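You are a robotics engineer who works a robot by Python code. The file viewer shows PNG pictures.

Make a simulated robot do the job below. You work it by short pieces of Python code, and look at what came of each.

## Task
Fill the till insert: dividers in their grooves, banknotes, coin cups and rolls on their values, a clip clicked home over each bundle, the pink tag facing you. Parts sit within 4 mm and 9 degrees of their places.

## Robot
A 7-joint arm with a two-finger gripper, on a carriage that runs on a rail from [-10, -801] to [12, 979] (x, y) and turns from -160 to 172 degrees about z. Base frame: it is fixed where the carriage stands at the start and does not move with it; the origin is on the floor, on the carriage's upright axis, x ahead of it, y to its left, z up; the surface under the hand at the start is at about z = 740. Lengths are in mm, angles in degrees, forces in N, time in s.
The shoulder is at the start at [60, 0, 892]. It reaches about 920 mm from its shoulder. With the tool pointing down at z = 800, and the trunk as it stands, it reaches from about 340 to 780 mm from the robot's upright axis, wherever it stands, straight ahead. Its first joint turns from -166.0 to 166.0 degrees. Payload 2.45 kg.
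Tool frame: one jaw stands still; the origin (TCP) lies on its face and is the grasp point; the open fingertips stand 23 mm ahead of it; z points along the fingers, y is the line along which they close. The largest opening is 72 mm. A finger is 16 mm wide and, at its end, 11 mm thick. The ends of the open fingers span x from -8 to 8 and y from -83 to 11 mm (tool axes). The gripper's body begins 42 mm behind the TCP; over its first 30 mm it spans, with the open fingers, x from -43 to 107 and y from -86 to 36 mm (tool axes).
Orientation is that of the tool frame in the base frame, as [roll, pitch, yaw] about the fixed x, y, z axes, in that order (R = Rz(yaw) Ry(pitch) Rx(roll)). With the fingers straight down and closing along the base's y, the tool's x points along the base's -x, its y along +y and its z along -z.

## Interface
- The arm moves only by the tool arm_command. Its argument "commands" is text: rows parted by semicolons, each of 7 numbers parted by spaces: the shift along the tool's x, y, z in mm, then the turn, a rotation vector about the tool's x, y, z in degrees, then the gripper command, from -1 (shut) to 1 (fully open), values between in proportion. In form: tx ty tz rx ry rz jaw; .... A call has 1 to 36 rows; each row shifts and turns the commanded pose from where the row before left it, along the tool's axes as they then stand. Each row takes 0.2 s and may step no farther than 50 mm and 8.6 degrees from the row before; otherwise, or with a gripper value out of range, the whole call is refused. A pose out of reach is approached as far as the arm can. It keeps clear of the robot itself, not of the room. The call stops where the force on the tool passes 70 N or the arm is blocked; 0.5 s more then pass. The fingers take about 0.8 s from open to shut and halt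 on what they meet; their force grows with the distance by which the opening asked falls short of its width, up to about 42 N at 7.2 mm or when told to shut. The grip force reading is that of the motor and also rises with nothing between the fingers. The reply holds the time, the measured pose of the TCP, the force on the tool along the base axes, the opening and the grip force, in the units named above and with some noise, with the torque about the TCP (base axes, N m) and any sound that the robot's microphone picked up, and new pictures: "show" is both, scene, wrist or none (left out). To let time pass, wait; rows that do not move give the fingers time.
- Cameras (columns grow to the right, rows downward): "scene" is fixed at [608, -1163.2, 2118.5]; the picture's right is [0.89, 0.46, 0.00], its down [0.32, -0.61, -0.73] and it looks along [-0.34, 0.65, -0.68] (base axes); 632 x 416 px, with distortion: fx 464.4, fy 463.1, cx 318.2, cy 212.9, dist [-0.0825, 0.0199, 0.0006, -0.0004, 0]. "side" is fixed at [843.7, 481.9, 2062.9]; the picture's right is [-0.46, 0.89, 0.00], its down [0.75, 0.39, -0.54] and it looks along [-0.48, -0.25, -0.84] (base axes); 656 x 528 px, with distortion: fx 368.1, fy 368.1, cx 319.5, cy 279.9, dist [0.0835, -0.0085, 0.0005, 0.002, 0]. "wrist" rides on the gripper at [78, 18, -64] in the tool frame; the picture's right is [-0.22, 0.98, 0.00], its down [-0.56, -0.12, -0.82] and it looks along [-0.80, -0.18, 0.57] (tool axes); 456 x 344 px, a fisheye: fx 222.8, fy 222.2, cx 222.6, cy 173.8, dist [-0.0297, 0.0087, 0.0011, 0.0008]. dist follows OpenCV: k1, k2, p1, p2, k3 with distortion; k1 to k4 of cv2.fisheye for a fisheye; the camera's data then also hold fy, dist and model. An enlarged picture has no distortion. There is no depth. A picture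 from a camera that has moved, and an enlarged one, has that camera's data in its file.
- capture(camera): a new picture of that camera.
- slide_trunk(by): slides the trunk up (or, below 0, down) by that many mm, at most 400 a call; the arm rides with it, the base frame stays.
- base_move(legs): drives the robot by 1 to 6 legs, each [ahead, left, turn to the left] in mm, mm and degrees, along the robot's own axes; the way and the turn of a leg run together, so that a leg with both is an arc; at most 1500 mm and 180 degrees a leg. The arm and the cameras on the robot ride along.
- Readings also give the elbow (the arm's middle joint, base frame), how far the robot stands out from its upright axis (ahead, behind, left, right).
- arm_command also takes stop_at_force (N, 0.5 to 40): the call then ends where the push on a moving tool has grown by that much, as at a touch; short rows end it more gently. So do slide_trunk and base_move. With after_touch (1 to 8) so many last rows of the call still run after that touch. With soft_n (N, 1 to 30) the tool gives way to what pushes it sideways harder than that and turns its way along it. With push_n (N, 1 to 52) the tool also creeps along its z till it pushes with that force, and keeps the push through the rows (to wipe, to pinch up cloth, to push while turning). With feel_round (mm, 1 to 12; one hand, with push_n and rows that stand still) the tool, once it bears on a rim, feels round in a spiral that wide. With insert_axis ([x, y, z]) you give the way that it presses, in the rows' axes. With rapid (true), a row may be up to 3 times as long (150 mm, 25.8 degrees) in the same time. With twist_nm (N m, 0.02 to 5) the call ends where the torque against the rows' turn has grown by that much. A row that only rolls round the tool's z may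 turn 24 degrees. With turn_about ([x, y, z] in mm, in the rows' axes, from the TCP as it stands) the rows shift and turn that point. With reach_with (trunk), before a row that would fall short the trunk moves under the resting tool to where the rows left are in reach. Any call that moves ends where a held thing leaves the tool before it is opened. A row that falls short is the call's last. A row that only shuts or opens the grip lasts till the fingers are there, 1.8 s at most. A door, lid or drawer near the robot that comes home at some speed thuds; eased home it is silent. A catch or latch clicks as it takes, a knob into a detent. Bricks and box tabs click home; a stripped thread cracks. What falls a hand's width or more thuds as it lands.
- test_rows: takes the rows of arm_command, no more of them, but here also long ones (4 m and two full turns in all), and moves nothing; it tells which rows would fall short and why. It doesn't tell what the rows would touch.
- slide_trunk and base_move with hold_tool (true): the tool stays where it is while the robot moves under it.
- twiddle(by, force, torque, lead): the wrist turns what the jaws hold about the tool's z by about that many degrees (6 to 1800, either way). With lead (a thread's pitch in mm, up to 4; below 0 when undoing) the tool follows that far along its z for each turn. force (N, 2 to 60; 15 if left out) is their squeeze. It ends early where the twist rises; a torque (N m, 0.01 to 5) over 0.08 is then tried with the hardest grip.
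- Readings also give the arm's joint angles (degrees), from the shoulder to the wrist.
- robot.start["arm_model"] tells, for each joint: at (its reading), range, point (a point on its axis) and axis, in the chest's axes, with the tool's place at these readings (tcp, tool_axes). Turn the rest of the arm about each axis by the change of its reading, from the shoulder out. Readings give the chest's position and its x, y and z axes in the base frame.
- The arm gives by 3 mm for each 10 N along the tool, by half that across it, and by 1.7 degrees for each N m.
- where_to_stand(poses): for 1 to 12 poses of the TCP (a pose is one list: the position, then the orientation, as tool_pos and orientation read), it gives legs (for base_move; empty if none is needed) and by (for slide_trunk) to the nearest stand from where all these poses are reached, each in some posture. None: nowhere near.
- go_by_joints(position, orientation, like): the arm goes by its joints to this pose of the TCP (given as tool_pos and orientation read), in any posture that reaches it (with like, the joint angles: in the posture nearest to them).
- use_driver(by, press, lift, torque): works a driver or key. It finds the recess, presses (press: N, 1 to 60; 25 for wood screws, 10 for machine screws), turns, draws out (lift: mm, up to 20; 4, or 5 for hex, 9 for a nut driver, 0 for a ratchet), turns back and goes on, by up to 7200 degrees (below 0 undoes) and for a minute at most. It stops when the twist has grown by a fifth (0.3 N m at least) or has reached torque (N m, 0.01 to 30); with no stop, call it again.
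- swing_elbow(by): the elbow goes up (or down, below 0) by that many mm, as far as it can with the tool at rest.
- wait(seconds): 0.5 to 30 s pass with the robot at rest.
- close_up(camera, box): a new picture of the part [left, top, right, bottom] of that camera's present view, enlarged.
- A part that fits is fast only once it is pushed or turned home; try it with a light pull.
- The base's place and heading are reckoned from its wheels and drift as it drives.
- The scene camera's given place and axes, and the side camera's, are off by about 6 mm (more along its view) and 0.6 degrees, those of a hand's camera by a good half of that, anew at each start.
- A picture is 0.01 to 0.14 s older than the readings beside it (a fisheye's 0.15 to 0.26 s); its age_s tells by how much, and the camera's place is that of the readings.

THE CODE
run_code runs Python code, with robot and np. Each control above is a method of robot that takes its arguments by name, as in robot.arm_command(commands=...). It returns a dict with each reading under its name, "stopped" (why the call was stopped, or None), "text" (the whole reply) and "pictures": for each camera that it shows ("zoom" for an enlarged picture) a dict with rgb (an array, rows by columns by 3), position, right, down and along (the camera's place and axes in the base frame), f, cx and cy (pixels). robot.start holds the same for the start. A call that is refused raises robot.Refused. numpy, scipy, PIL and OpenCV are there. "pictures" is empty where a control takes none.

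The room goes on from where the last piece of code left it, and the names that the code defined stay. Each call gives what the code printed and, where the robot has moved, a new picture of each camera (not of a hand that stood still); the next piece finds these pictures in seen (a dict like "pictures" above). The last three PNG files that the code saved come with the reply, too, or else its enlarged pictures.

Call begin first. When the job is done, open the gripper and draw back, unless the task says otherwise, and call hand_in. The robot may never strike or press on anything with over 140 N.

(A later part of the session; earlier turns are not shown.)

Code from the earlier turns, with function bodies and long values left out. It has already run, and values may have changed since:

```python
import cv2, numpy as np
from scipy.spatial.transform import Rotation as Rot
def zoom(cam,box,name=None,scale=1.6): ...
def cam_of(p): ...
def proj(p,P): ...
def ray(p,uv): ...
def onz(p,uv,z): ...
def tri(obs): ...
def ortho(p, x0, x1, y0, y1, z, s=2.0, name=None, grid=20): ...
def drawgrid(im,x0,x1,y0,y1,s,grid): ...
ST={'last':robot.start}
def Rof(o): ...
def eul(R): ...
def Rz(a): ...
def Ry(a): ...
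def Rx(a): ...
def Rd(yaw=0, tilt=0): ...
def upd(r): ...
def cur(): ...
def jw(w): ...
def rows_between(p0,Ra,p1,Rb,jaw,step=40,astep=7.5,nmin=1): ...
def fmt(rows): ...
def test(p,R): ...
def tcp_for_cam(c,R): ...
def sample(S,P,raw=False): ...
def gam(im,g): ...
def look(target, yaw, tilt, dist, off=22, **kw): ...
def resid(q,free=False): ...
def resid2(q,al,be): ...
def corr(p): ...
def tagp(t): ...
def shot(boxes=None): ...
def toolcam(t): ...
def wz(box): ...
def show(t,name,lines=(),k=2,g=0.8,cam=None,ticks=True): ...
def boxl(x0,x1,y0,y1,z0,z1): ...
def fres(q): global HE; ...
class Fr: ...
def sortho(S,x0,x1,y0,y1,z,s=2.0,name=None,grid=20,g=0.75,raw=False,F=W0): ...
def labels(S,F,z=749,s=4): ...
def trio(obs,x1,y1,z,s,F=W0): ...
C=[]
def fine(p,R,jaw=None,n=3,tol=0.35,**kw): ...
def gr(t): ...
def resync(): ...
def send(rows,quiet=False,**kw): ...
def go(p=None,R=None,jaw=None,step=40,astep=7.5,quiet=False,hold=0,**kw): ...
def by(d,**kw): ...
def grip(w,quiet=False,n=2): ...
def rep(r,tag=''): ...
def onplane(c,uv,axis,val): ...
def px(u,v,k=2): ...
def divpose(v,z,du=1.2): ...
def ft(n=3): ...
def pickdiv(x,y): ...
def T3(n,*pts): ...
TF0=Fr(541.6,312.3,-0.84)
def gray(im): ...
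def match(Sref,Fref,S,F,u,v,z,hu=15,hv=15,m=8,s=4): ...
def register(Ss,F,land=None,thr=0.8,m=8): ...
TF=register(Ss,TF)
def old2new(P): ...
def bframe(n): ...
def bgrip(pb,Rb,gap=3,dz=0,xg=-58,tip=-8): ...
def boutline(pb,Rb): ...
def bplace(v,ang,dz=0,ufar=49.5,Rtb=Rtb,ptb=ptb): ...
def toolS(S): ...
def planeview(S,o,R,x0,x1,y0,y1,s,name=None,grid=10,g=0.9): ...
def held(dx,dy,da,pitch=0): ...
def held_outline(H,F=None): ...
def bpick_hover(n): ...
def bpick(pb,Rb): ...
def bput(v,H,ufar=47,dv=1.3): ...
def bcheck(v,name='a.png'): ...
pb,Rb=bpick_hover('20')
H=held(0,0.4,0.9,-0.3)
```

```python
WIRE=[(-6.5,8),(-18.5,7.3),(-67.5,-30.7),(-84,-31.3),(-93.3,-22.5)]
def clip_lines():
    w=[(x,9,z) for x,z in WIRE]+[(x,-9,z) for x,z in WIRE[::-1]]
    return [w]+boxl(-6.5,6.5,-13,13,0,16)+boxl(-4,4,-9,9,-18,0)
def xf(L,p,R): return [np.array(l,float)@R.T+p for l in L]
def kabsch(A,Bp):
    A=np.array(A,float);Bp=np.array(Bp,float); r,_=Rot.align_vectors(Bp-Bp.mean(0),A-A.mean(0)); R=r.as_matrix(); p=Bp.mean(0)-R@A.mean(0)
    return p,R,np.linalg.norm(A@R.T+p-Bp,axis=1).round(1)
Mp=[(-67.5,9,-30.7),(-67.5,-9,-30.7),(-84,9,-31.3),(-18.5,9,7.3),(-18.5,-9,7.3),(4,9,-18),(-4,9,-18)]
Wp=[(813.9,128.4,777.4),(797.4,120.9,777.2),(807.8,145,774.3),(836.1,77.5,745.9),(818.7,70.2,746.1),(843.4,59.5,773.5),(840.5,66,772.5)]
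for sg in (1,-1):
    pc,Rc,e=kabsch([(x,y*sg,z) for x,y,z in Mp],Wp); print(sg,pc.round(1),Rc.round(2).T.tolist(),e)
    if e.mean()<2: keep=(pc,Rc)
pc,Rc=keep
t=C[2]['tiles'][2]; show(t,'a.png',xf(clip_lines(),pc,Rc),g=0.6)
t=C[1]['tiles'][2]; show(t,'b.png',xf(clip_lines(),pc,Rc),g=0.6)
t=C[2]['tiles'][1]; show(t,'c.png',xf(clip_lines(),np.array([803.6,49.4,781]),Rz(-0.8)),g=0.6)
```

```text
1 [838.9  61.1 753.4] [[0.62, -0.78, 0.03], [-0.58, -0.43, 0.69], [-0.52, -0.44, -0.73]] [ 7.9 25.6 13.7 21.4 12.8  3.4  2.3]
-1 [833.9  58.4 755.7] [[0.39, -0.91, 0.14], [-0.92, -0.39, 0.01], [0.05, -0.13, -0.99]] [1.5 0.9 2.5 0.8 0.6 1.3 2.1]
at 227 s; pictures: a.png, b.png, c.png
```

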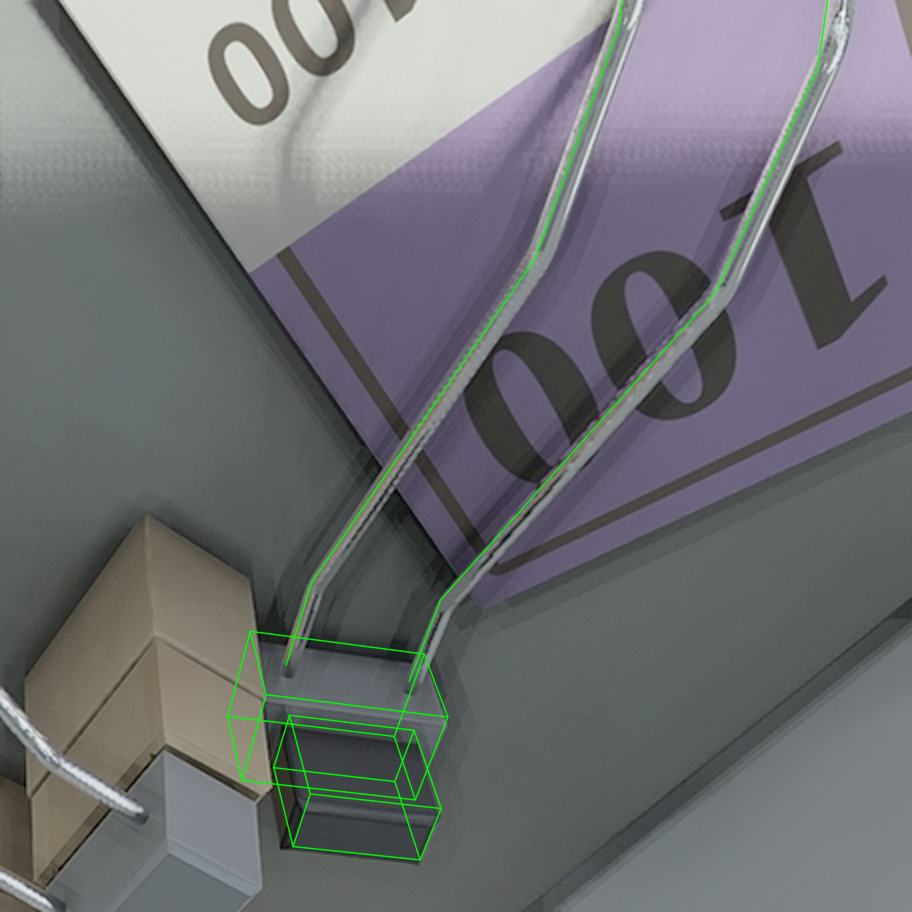

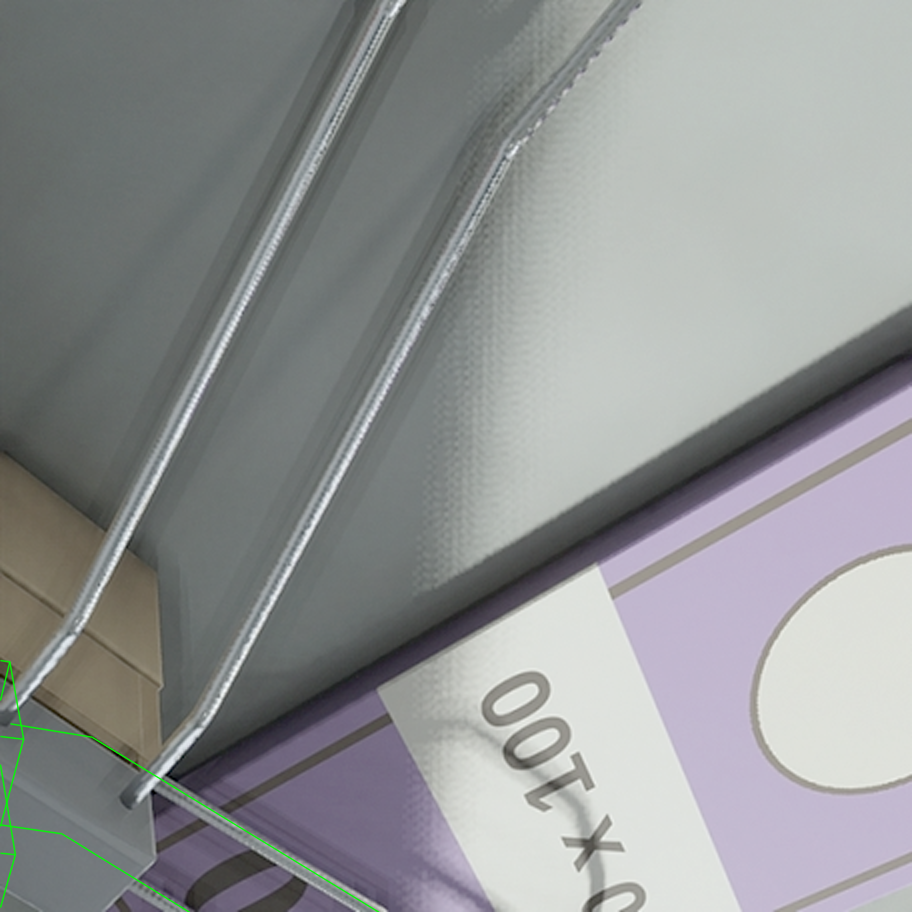

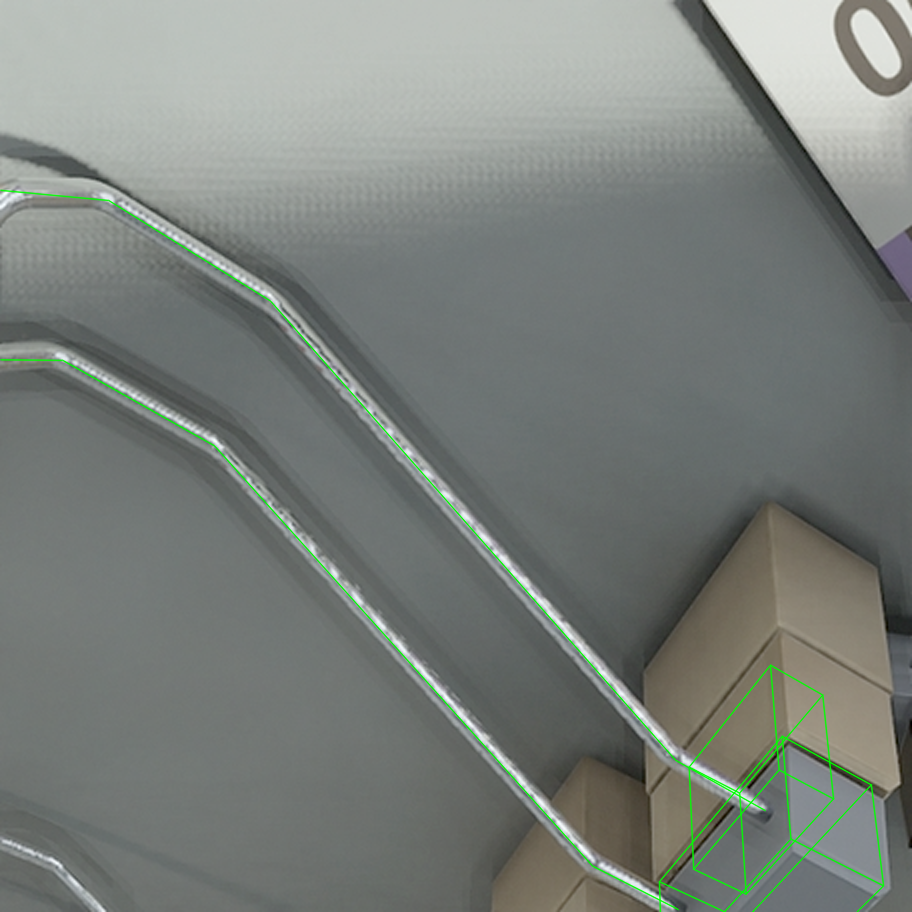

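```python
def test2(poses):
    p0,Ra=ST['p'],ST['R']; rows=[]
    for p,R in poses:
        rows+=rows_between(p0,Ra,np.array(p,float),R,ST['jaw'],150,25); p0,Ra=np.array(p,float),R
    print(len(rows),robot.test_rows(commands=fmt(rows))['text'])
pcL=old2new(pc)+[0,0,0.5]; RcL=Rz(TF.a-TF0.a)@Rc
gp=pcL+RcL@np.array([-75.5,0,-31]); print(gp)
Rg=Rd(-66.6,30)
def gpose(gp,R,yoff,zt=16.5,back=0): return gp-R@np.array([0,-yoff,zt+back])
pg=gpose(gp,Rg,10.2+5)
test2([([680,260,920],Rd(-40,15)),(pg+[0,0,60],Rg),(pg,Rg),(pg+[0,0,100],Rg),([740,260,900],Rd(-90,-10)),([747,240,840],Rd(-90,-68))])
go([680,260,920],Rd(-40,15),jaw=jw(31),quiet=True)
r=go(pg+[0,0,70],Rg,quiet=True)
r=go(pg+[0,0,28],Rg,step=10,hold=2)
S=shot([[150,70,290,210],[180,100,250,170]])
show(S['tiles'][0],'a.png',xf(clip_lines(),pcL,RcL),g=0.7)
show(S['tiles'][1],'b.png',xf(clip_lines(),pcL,RcL),g=0.7)
```

```text
[804.69921341 132.46126436 776.36421465]
12 every row is in reach
 pos [816.7, 146.6, 818.4] ori [179.8, 30.0, 113.3] F [0.06, 0.16, -0.07] T [0.01, 0.0, 0.02] w 31.1 gf 0.0 stop None
at 232 s; pictures: scene, wrist, side, a.png, b.png
```

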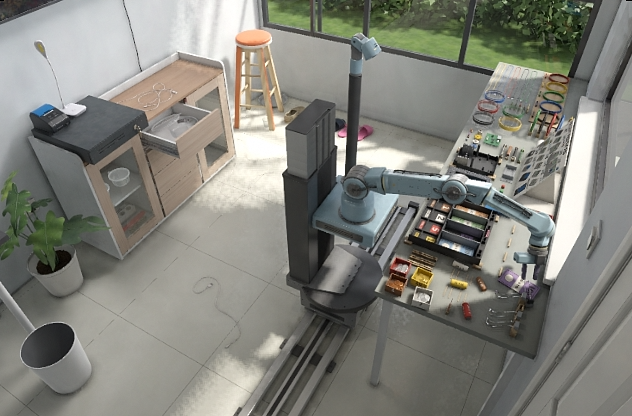

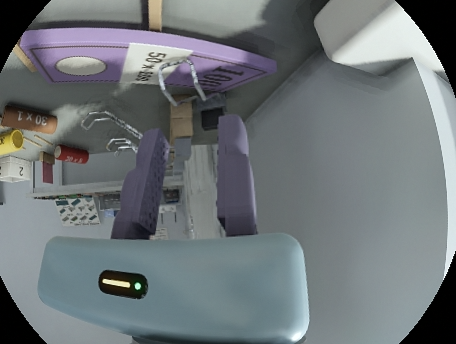

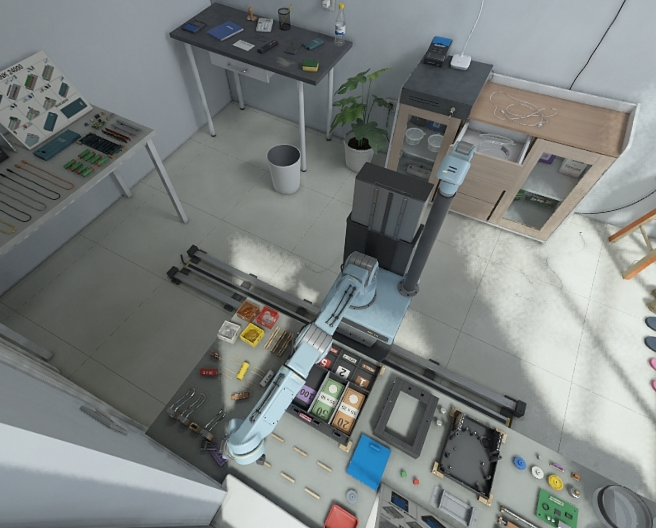

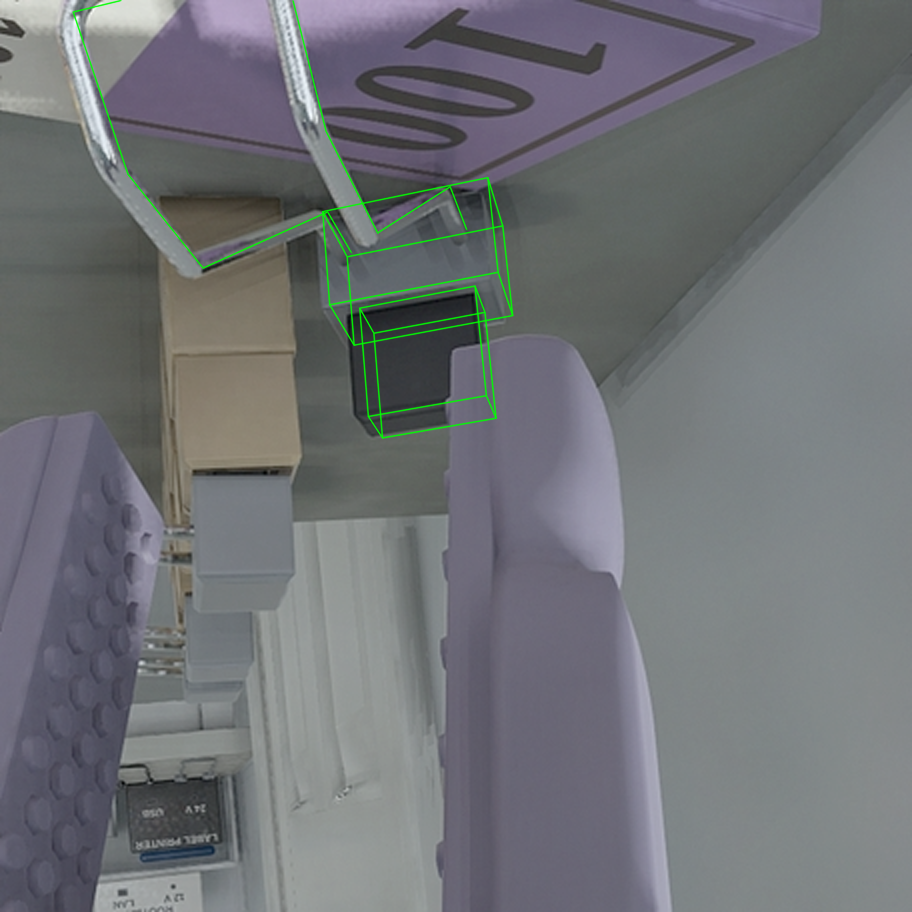

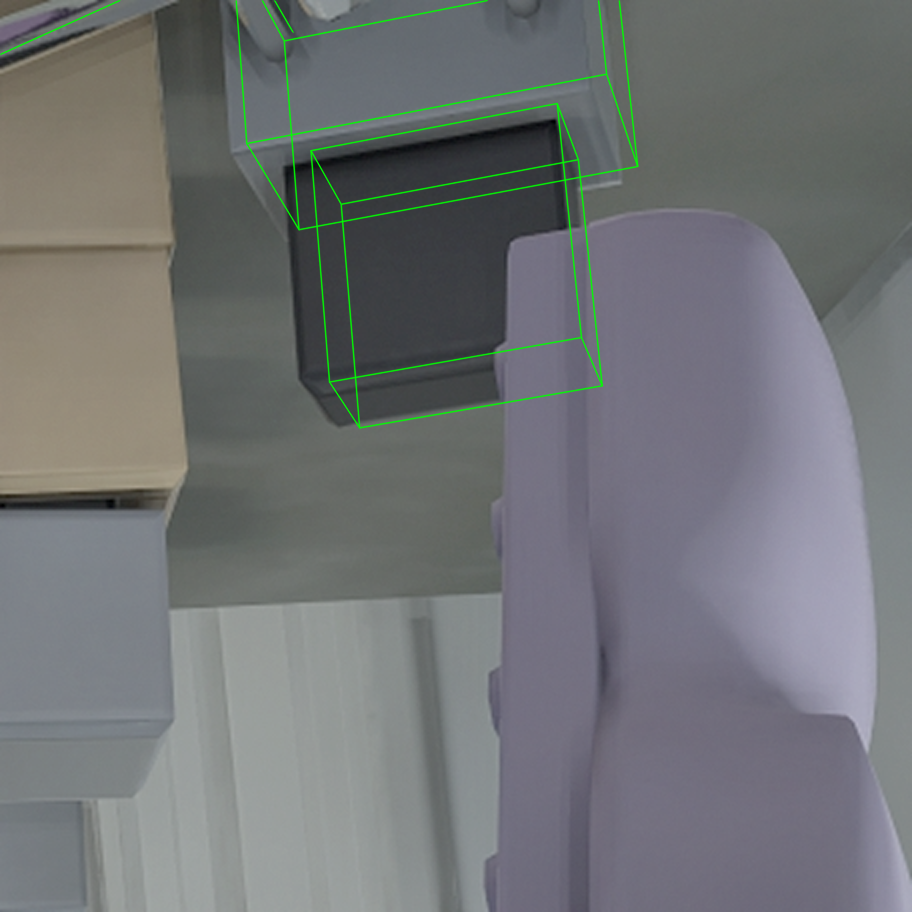

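```python
gp=gp+Rg@np.array([0,-0.7,0])
r=go(gpose(gp,Rg,15.2),Rg,step=4,stop_at_force=3,hold=1)
if not r['stopped']:
    go(gpose(gp,Rg,10.8),Rg,step=2,quiet=True)
    send([[0]*6+[jw(25)]],True); r=grip(16,n=3)
    t=wz([150,70,290,210]); show(t,'a.png',xf(clip_lines(),pcL,RcL),g=0.7)
    r=by([0.5,0,18],step=3,stop_at_force=4,hold=1)
    t=wz([150,70,290,210]); show(t,'b.png',g=0.7)
```

```text
pos [814.0, 145.6, 789.6] ori [179.8, 30.0, 113.3] F [0.2, 0.1, 0.9] T [-0.02, 0.01, 0.01] w 31.1 gf 0.1 stop None
 pos [810.7, 143.5, 791.4] ori [179.9, 30.0, 113.3] F [-0.23, -0.13, 0.11] T [-0.05, 0.02, 0.0] w 20.2 gf 20.2 stop None
 pos [811.2, 143.2, 808.8] ori [179.9, 30.0, 113.3] F [0.3, -0.5, -0.8] T [-0.02, 0.03, 0.01] w 20.2 gf 20.8 stop None
at 238 s; pictures: scene, wrist, side, a.png, b.png
```

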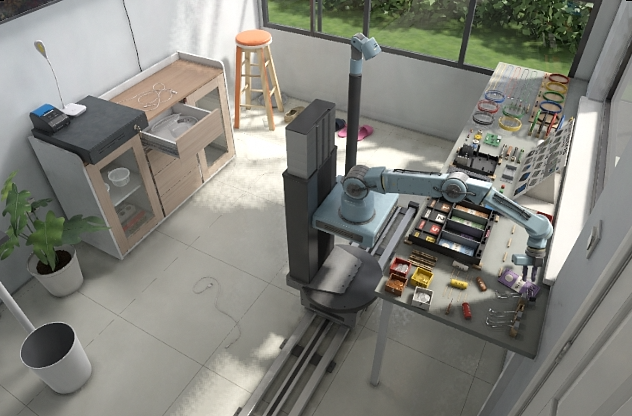

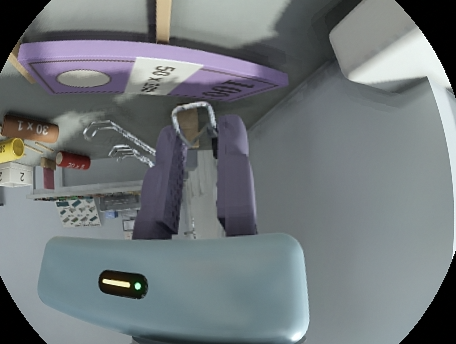

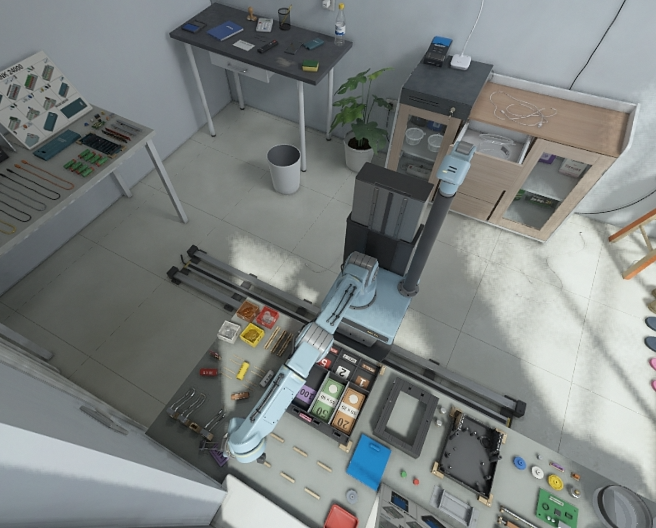

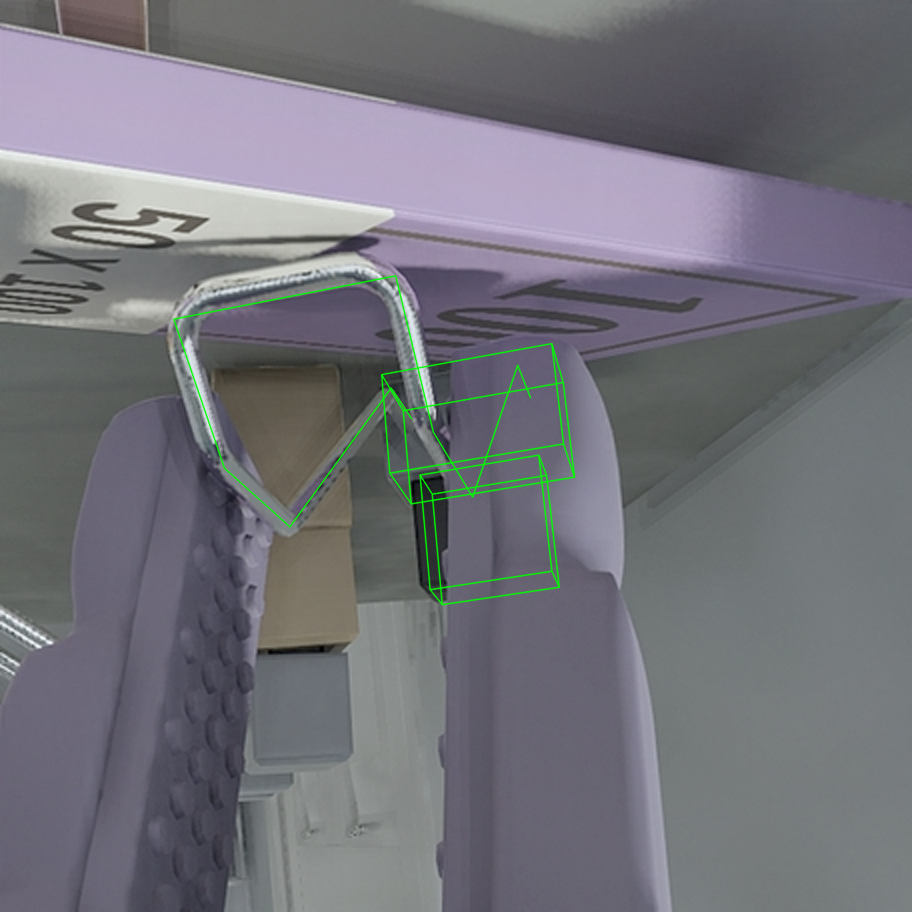

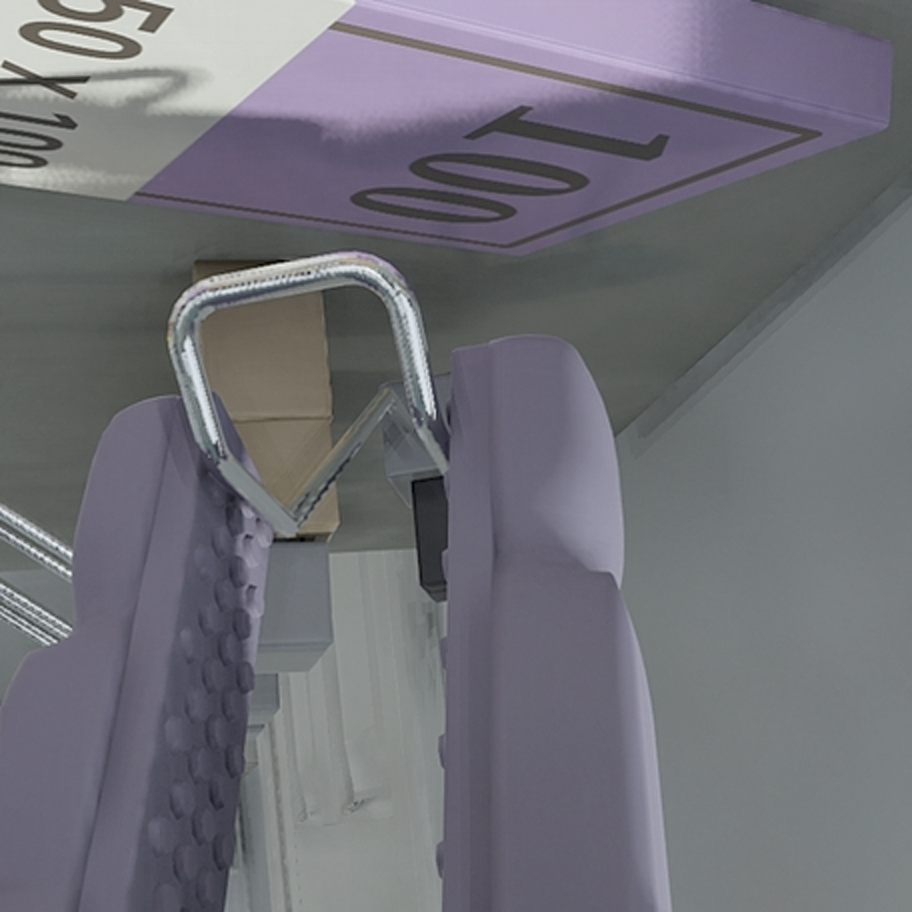

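```python
pT=np.array([810.7,143.3,791.0]); RT=Rof([179.9,30,113.3])
pct=RT.T@(pcL-pT); Rct=RT.T@RcL
print(pct.round(1),Rct.round(2), (pct+Rct@np.array([-75.5,0,-31])).round(1))
pct[1]=-10.3+(pct[1]-(pct+Rct@np.array([-75.5,0,-31]))[1])
def tool_for_clip(pcw,Rcw): 
    R=Rcw@Rct.T; return pcw-R@pct,R
Rcb=Rx(7)@np.array([[0,0,-1],[-1,0,0],[0,1,0]],float).T
edge=np.array([745,303,741.]); pcb=edge-Rcb@np.array([6.5,0,0])
pB,RB=tool_for_clip(pcb,Rcb); print(pB,eul(RB),RB[:,2])
r=by([0,0,75],step=10,quiet=True)
test2([([775,250,900],Rd(-80,10)),([755,270,915],Rd(-90,-30)),(pB+[0,0,50],RB),(pB,RB)])
go([775,250,900],Rd(-80,10),step=20,astep=4,quiet=True)
go([755,270,915],Rd(-90,-30),step=20,astep=4,quiet=True)
r=go(pB+[0,0,45],RB,step=20,astep=4,hold=2); print(r['joint angles'],r['elbow'])
t=wz([150,70,290,210]); show(t,'a.png',xf(clip_lines(),pct,Rct),g=0.7,cam=toolcam(t))
z=zoom('side',[250,420,360,510],'b.png'); z=zoom('scene',[470,180,570,290],'c.png')
```

```text
[-57.7 -10.4  73.5] [[-0.93 -0.    0.37]
 [-0.   -1.   -0.01]
 [ 0.37 -0.01  0.93]] [ 0.8 -9.8 16.4]
[755.10050621 246.0324022  822.15663482] [179.57669529 -75.01495148  89.72490036] [ 0.01202588  0.96592036 -0.25855992]
6 every row is in reach
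 pos [754.2, 246.2, 866.8] ori [-179.9, -74.9, 89.3] F [-0.06, 0.14, -0.22] T [-0.01, 0.01, -0.04] w 19.3 gf 20.3 stop None
[20.9, 72.2, 21.3, 39.0, 16.2, 110.9, 34.4] [437.4, 123.8, 983.9]
at 247 s; pictures: scene, wrist, side, a.png, b.png, c.png
```

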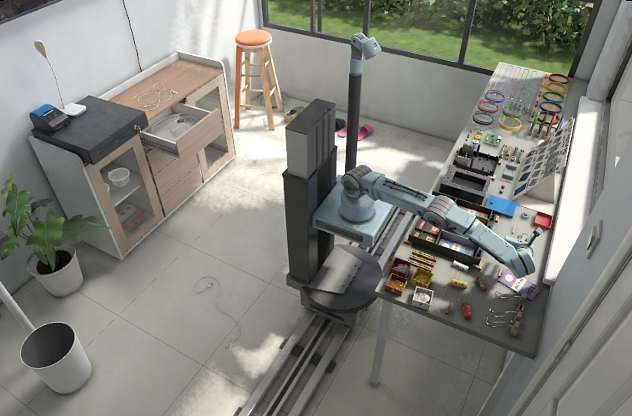

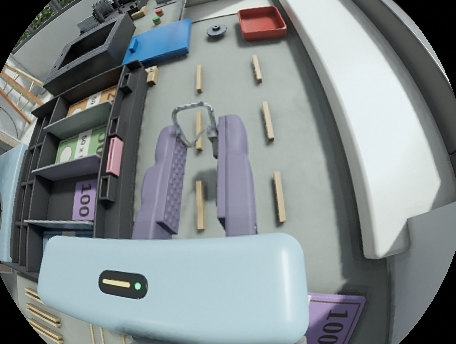

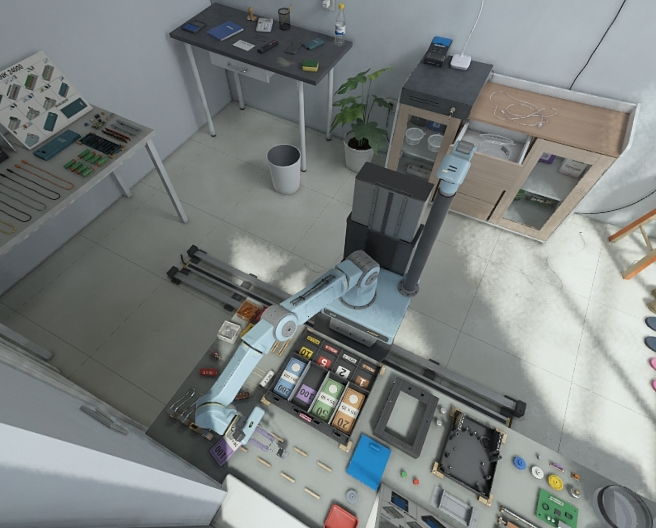

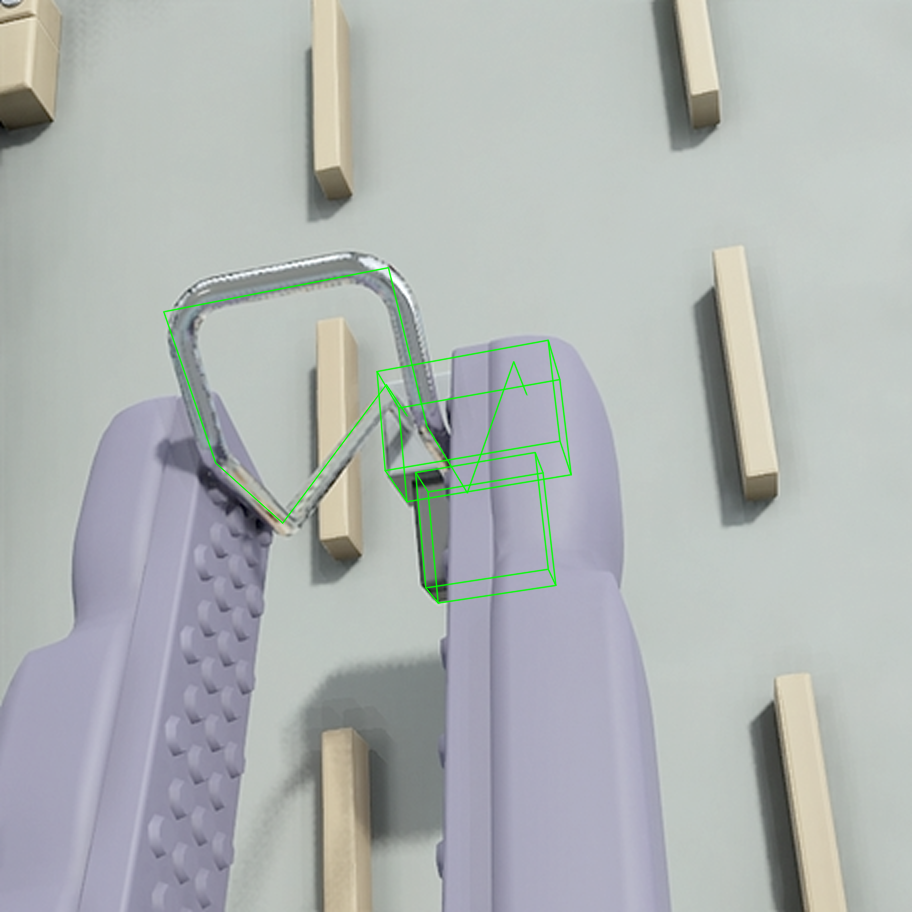

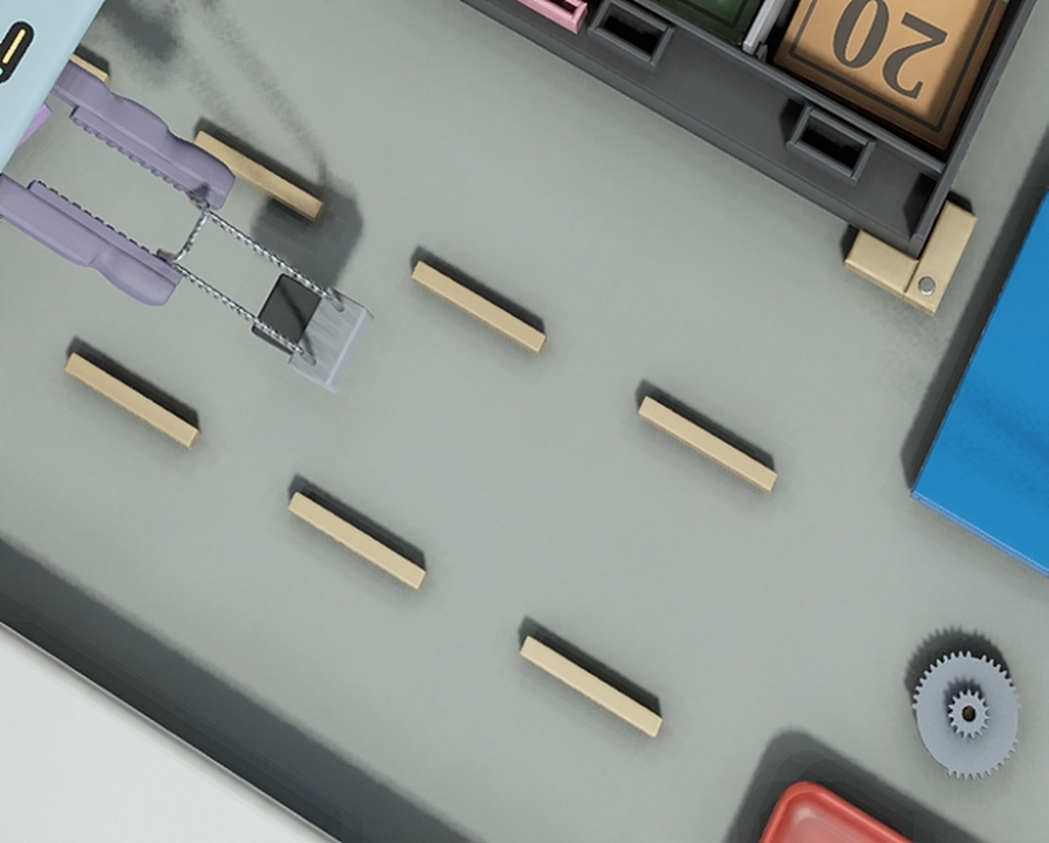

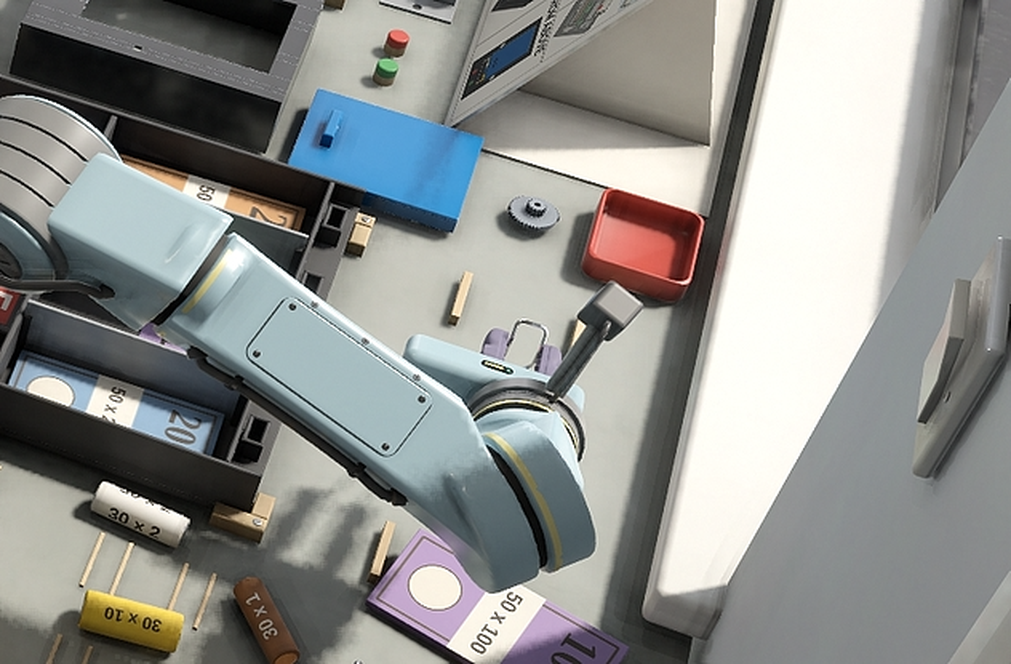

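```python
r=go(pB+[0,0,6],RB,step=5,stop_at_force=3,hold=2)
F0=ft(2); print(F0)
for i in range(8):
    r=by([0,0,-1.3],quiet=True); f=ft(2); print(f,ST['p'].round(1))
    if f[0][2]-F0[0][2]>0.7: break
t=wz([150,70,290,210]); show(t,'a.png',xf(clip_lines(),pct,Rct),g=0.7,cam=toolcam(t))
z=zoom('side',[250,430,320,490],'b.png')
```

```text
pos [754.8, 247.0, 826.9] ori [-179.9, -74.7, 89.1] F [0.0, -0.17, -0.22] T [-0.01, -0.01, 0.03] w 19.3 gf 20.0 stop None
(array([-0.33,  0.24, -0.44]), array([-0.01 ,  0.005,  0.005]), [754.8, 246.9, 826.8])
(array([ 0.22,  0.34, -0.16]), array([-0.005, -0.005,  0.015]), [755.9, 246.8, 827.3]) [755.  246.3 826.5]
(array([-0.31,  0.2 , -0.09]), array([-0.015,  0.005, -0.005]), [754.7, 246.1, 825.7]) [755.  246.3 825.2]
(array([-0.38, -0.26,  1.16]), array([ 0.05 , -0.005,  0.035]), [755.6, 245.3, 824.2]) [755.  246.3 823.9]
at 255 s; pictures: scene, wrist, side, a.png, b.png
```

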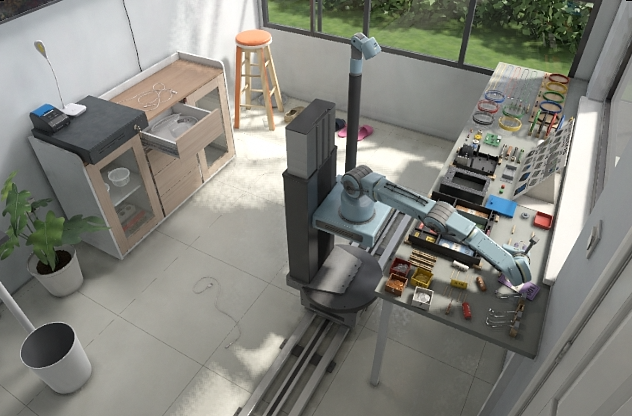

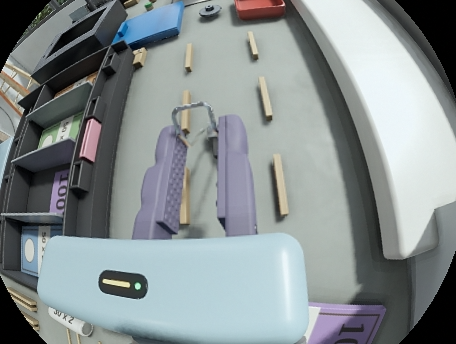

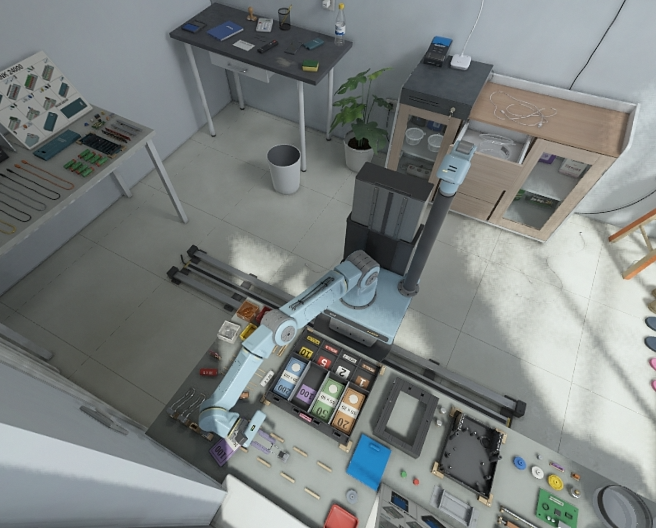

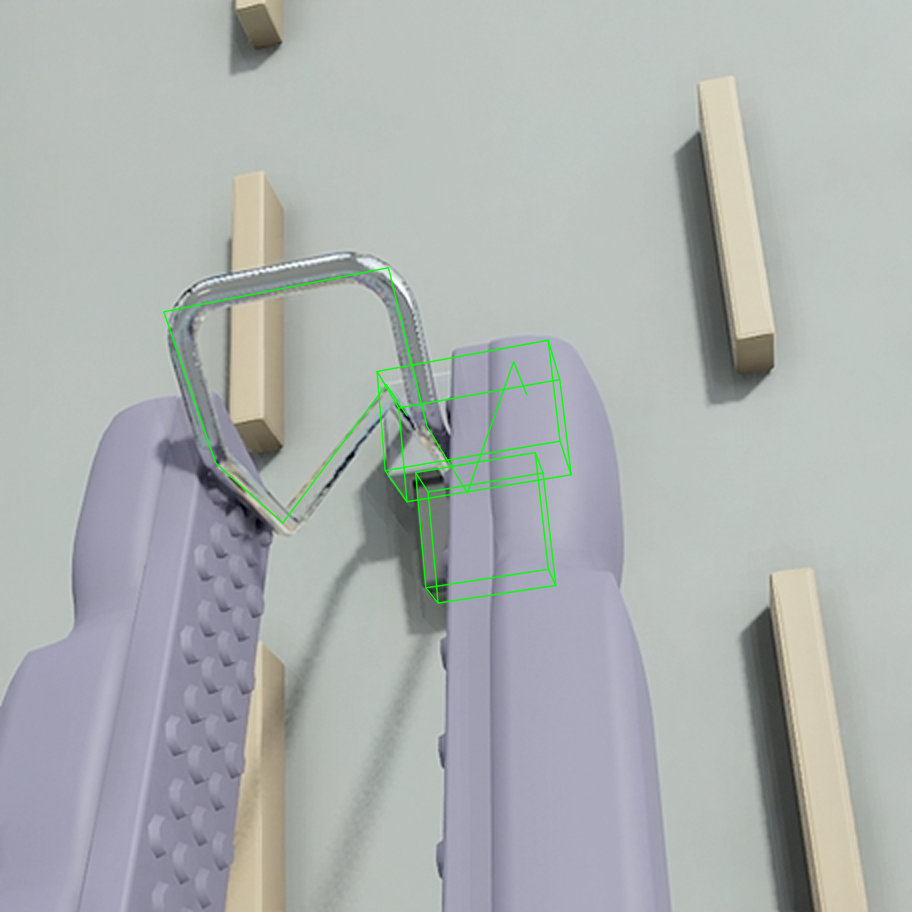

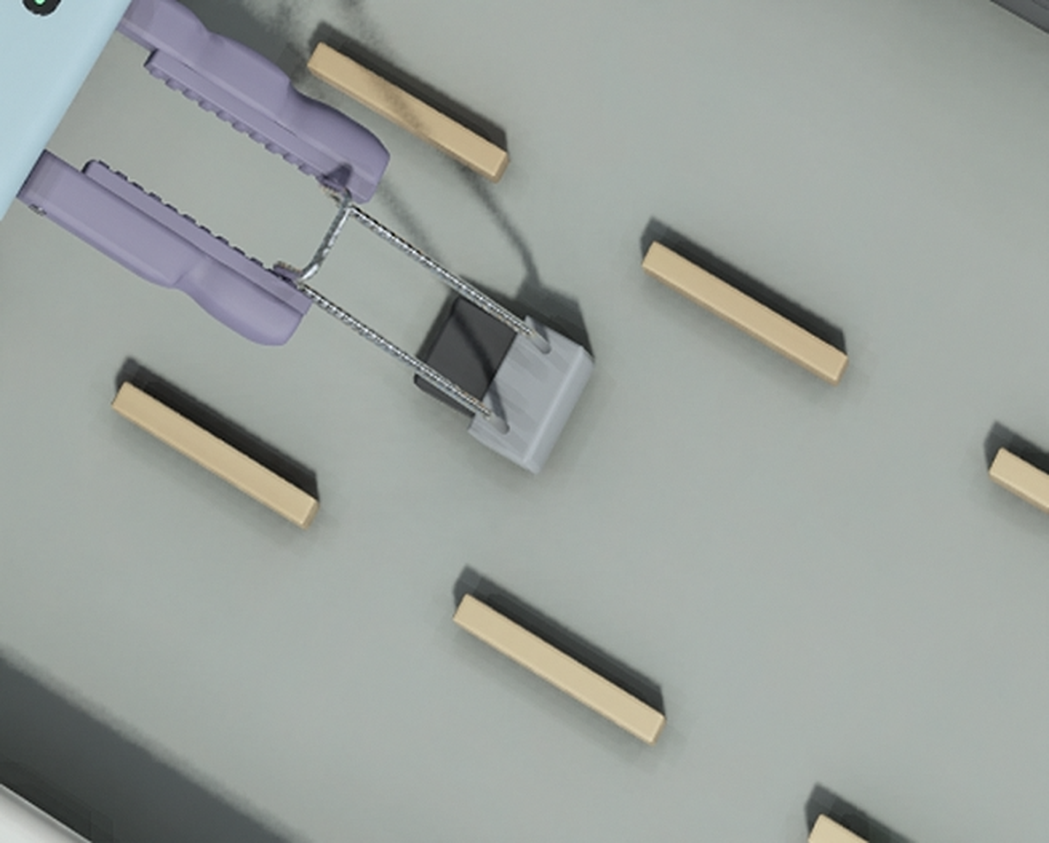

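```python
send([[0]*6+[jw(19.5)],[0]*6+[jw(23)],[0]*6+[jw(27)],[0]*6+[jw(27)]])
send([[0,1.5,0,0,0,0,jw(29)],[0,1.5,0,0,0,0,jw(31)],[0,1.5,0,0,0,0,jw(31)],[0]*6+[jw(31)]])
upd(robot.wait(seconds=1))
t=wz([150,70,290,210]); show(t,'a.png',xf(clip_lines(),pcb+[0,0,1.5],Rcb),g=0.7)
z=zoom('side',[250,430,320,490],'b.png')
```

```text
pos [755.7, 245.3, 823.8] ori [-179.7, -75.0, 89.2] F [0.01, -0.11, 0.18] T [0.01, 0.01, 0.02] w 27.1 gf 0.1 stop None
 pos [760.1, 245.4, 823.1] ori [-179.7, -75.0, 89.1] F [-0.2, 0.0, -0.6] T [-0.01, 0.03, 0.01] w 30.8 gf 0.1 stop None
at 259 s; pictures: scene, wrist, side, a.png, b.png
```

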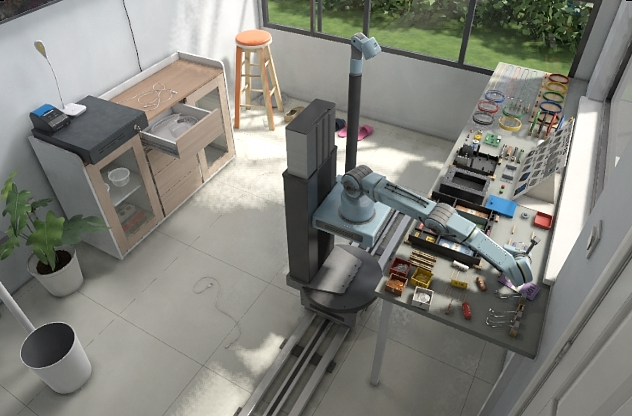

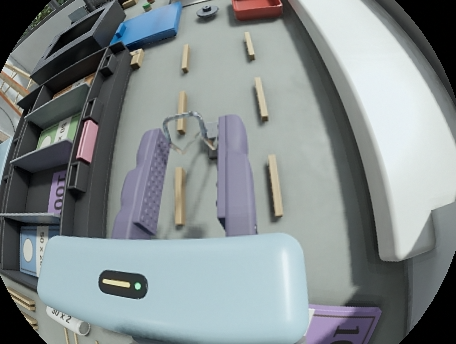

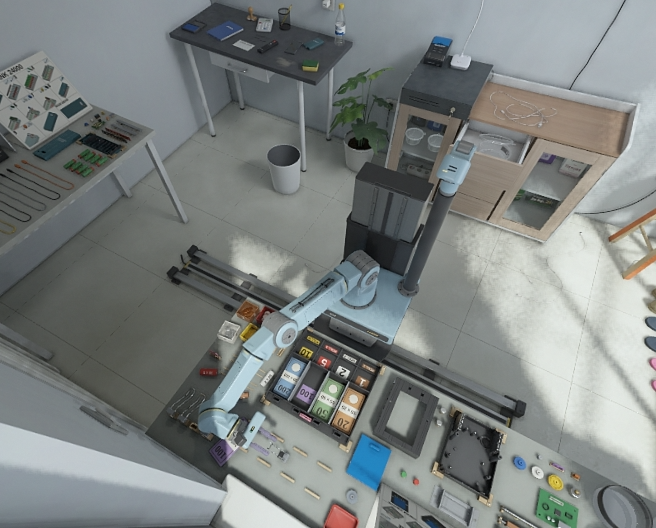

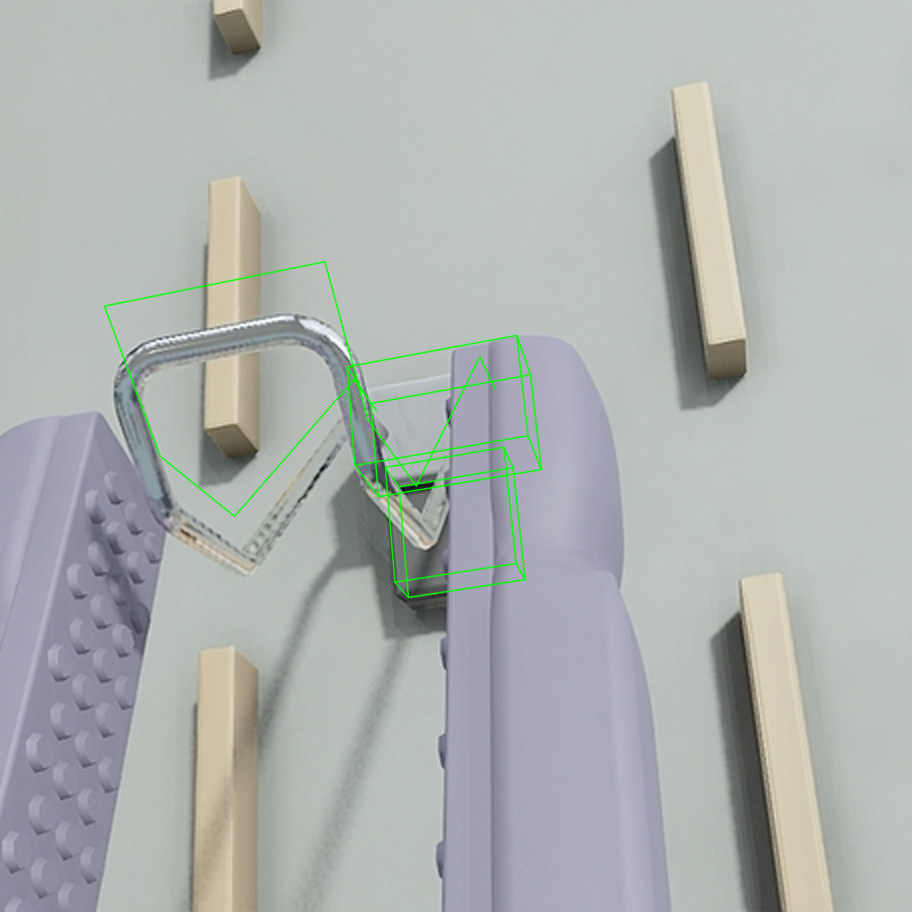

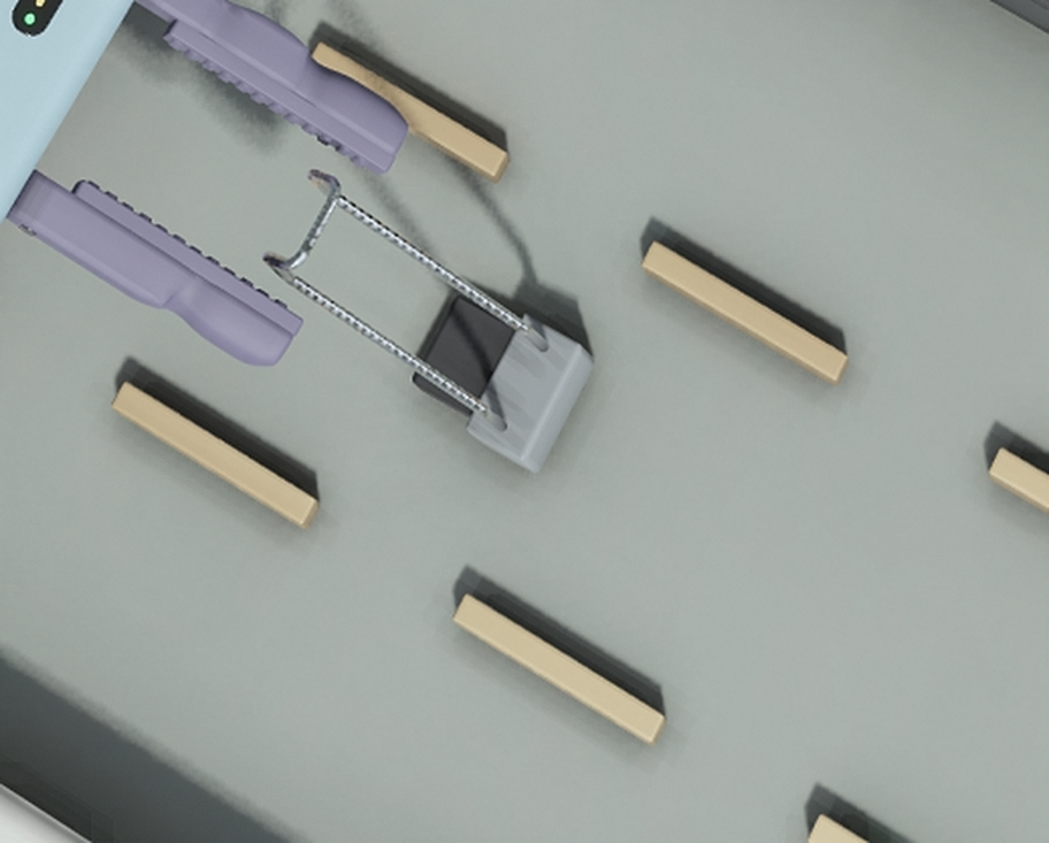

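```python
send([[0,0,-10,0,0,0,jw(40)]]*4,True)
by([0,0,90],step=20,quiet=True)
go([720,260,950],Rd(-90,-15),quiet=True)
go([700,320,950],Rd(0,0),quiet=True)
go([720,370,930],Rd(90,-15),quiet=True)
Rcb2=Rx(9)@np.array([[0,0,-1],[-1,0,0],[0,1,0]],float).T
edge=np.array([745.3,302,742.]); pcb2=edge-Rcb2@np.array([6.5,0,0])
R2=Rd(90,-45); print(R2.round(2))
tipc=edge+np.array([0,2.5,8.0])
def g2(yoff,back): return tipc+R2@np.array([0,yoff,-23-back])
test2([(g2(19,70),R2),(g2(19,0),R2)])
r=go(g2(19,70),R2,jaw=jw(38),step=20,astep=5,hold=2)
E=[shot([[150,70,290,210],[160,100,230,170]])]
show(E[0]['tiles'][0],'a.png',xf(clip_lines(),pcb2,Rcb2),g=0.8)
r=go(g2(19,25),R2,step=10,hold=2)
E.append(shot([[150,70,290,210],[160,90,230,160]]))
show(E[1]['tiles'][1],'b.png',xf(clip_lines(),pcb2,Rcb2),g=0.8)
```

```text
[[-0.   -1.   -0.  ]
 [-0.71  0.   -0.71]
 [ 0.71 -0.   -0.71]]
3 every row is in reach
 pos [726.5, 371.7, 815.2] ori [179.8, -45.1, -90.1] F [-0.54, -0.73, -0.2] T [-0.02, 0.01, 0.01] w 37.6 gf 0.0 stop None
 pos [726.4, 338.6, 783.6] ori [179.5, -45.0, -90.0] F [0.45, -0.05, 0.07] T [0.01, 0.03, 0.01] w 37.6 gf 0.0 stop None
at 273 s; pictures: scene, wrist, side, a.png, b.png
```

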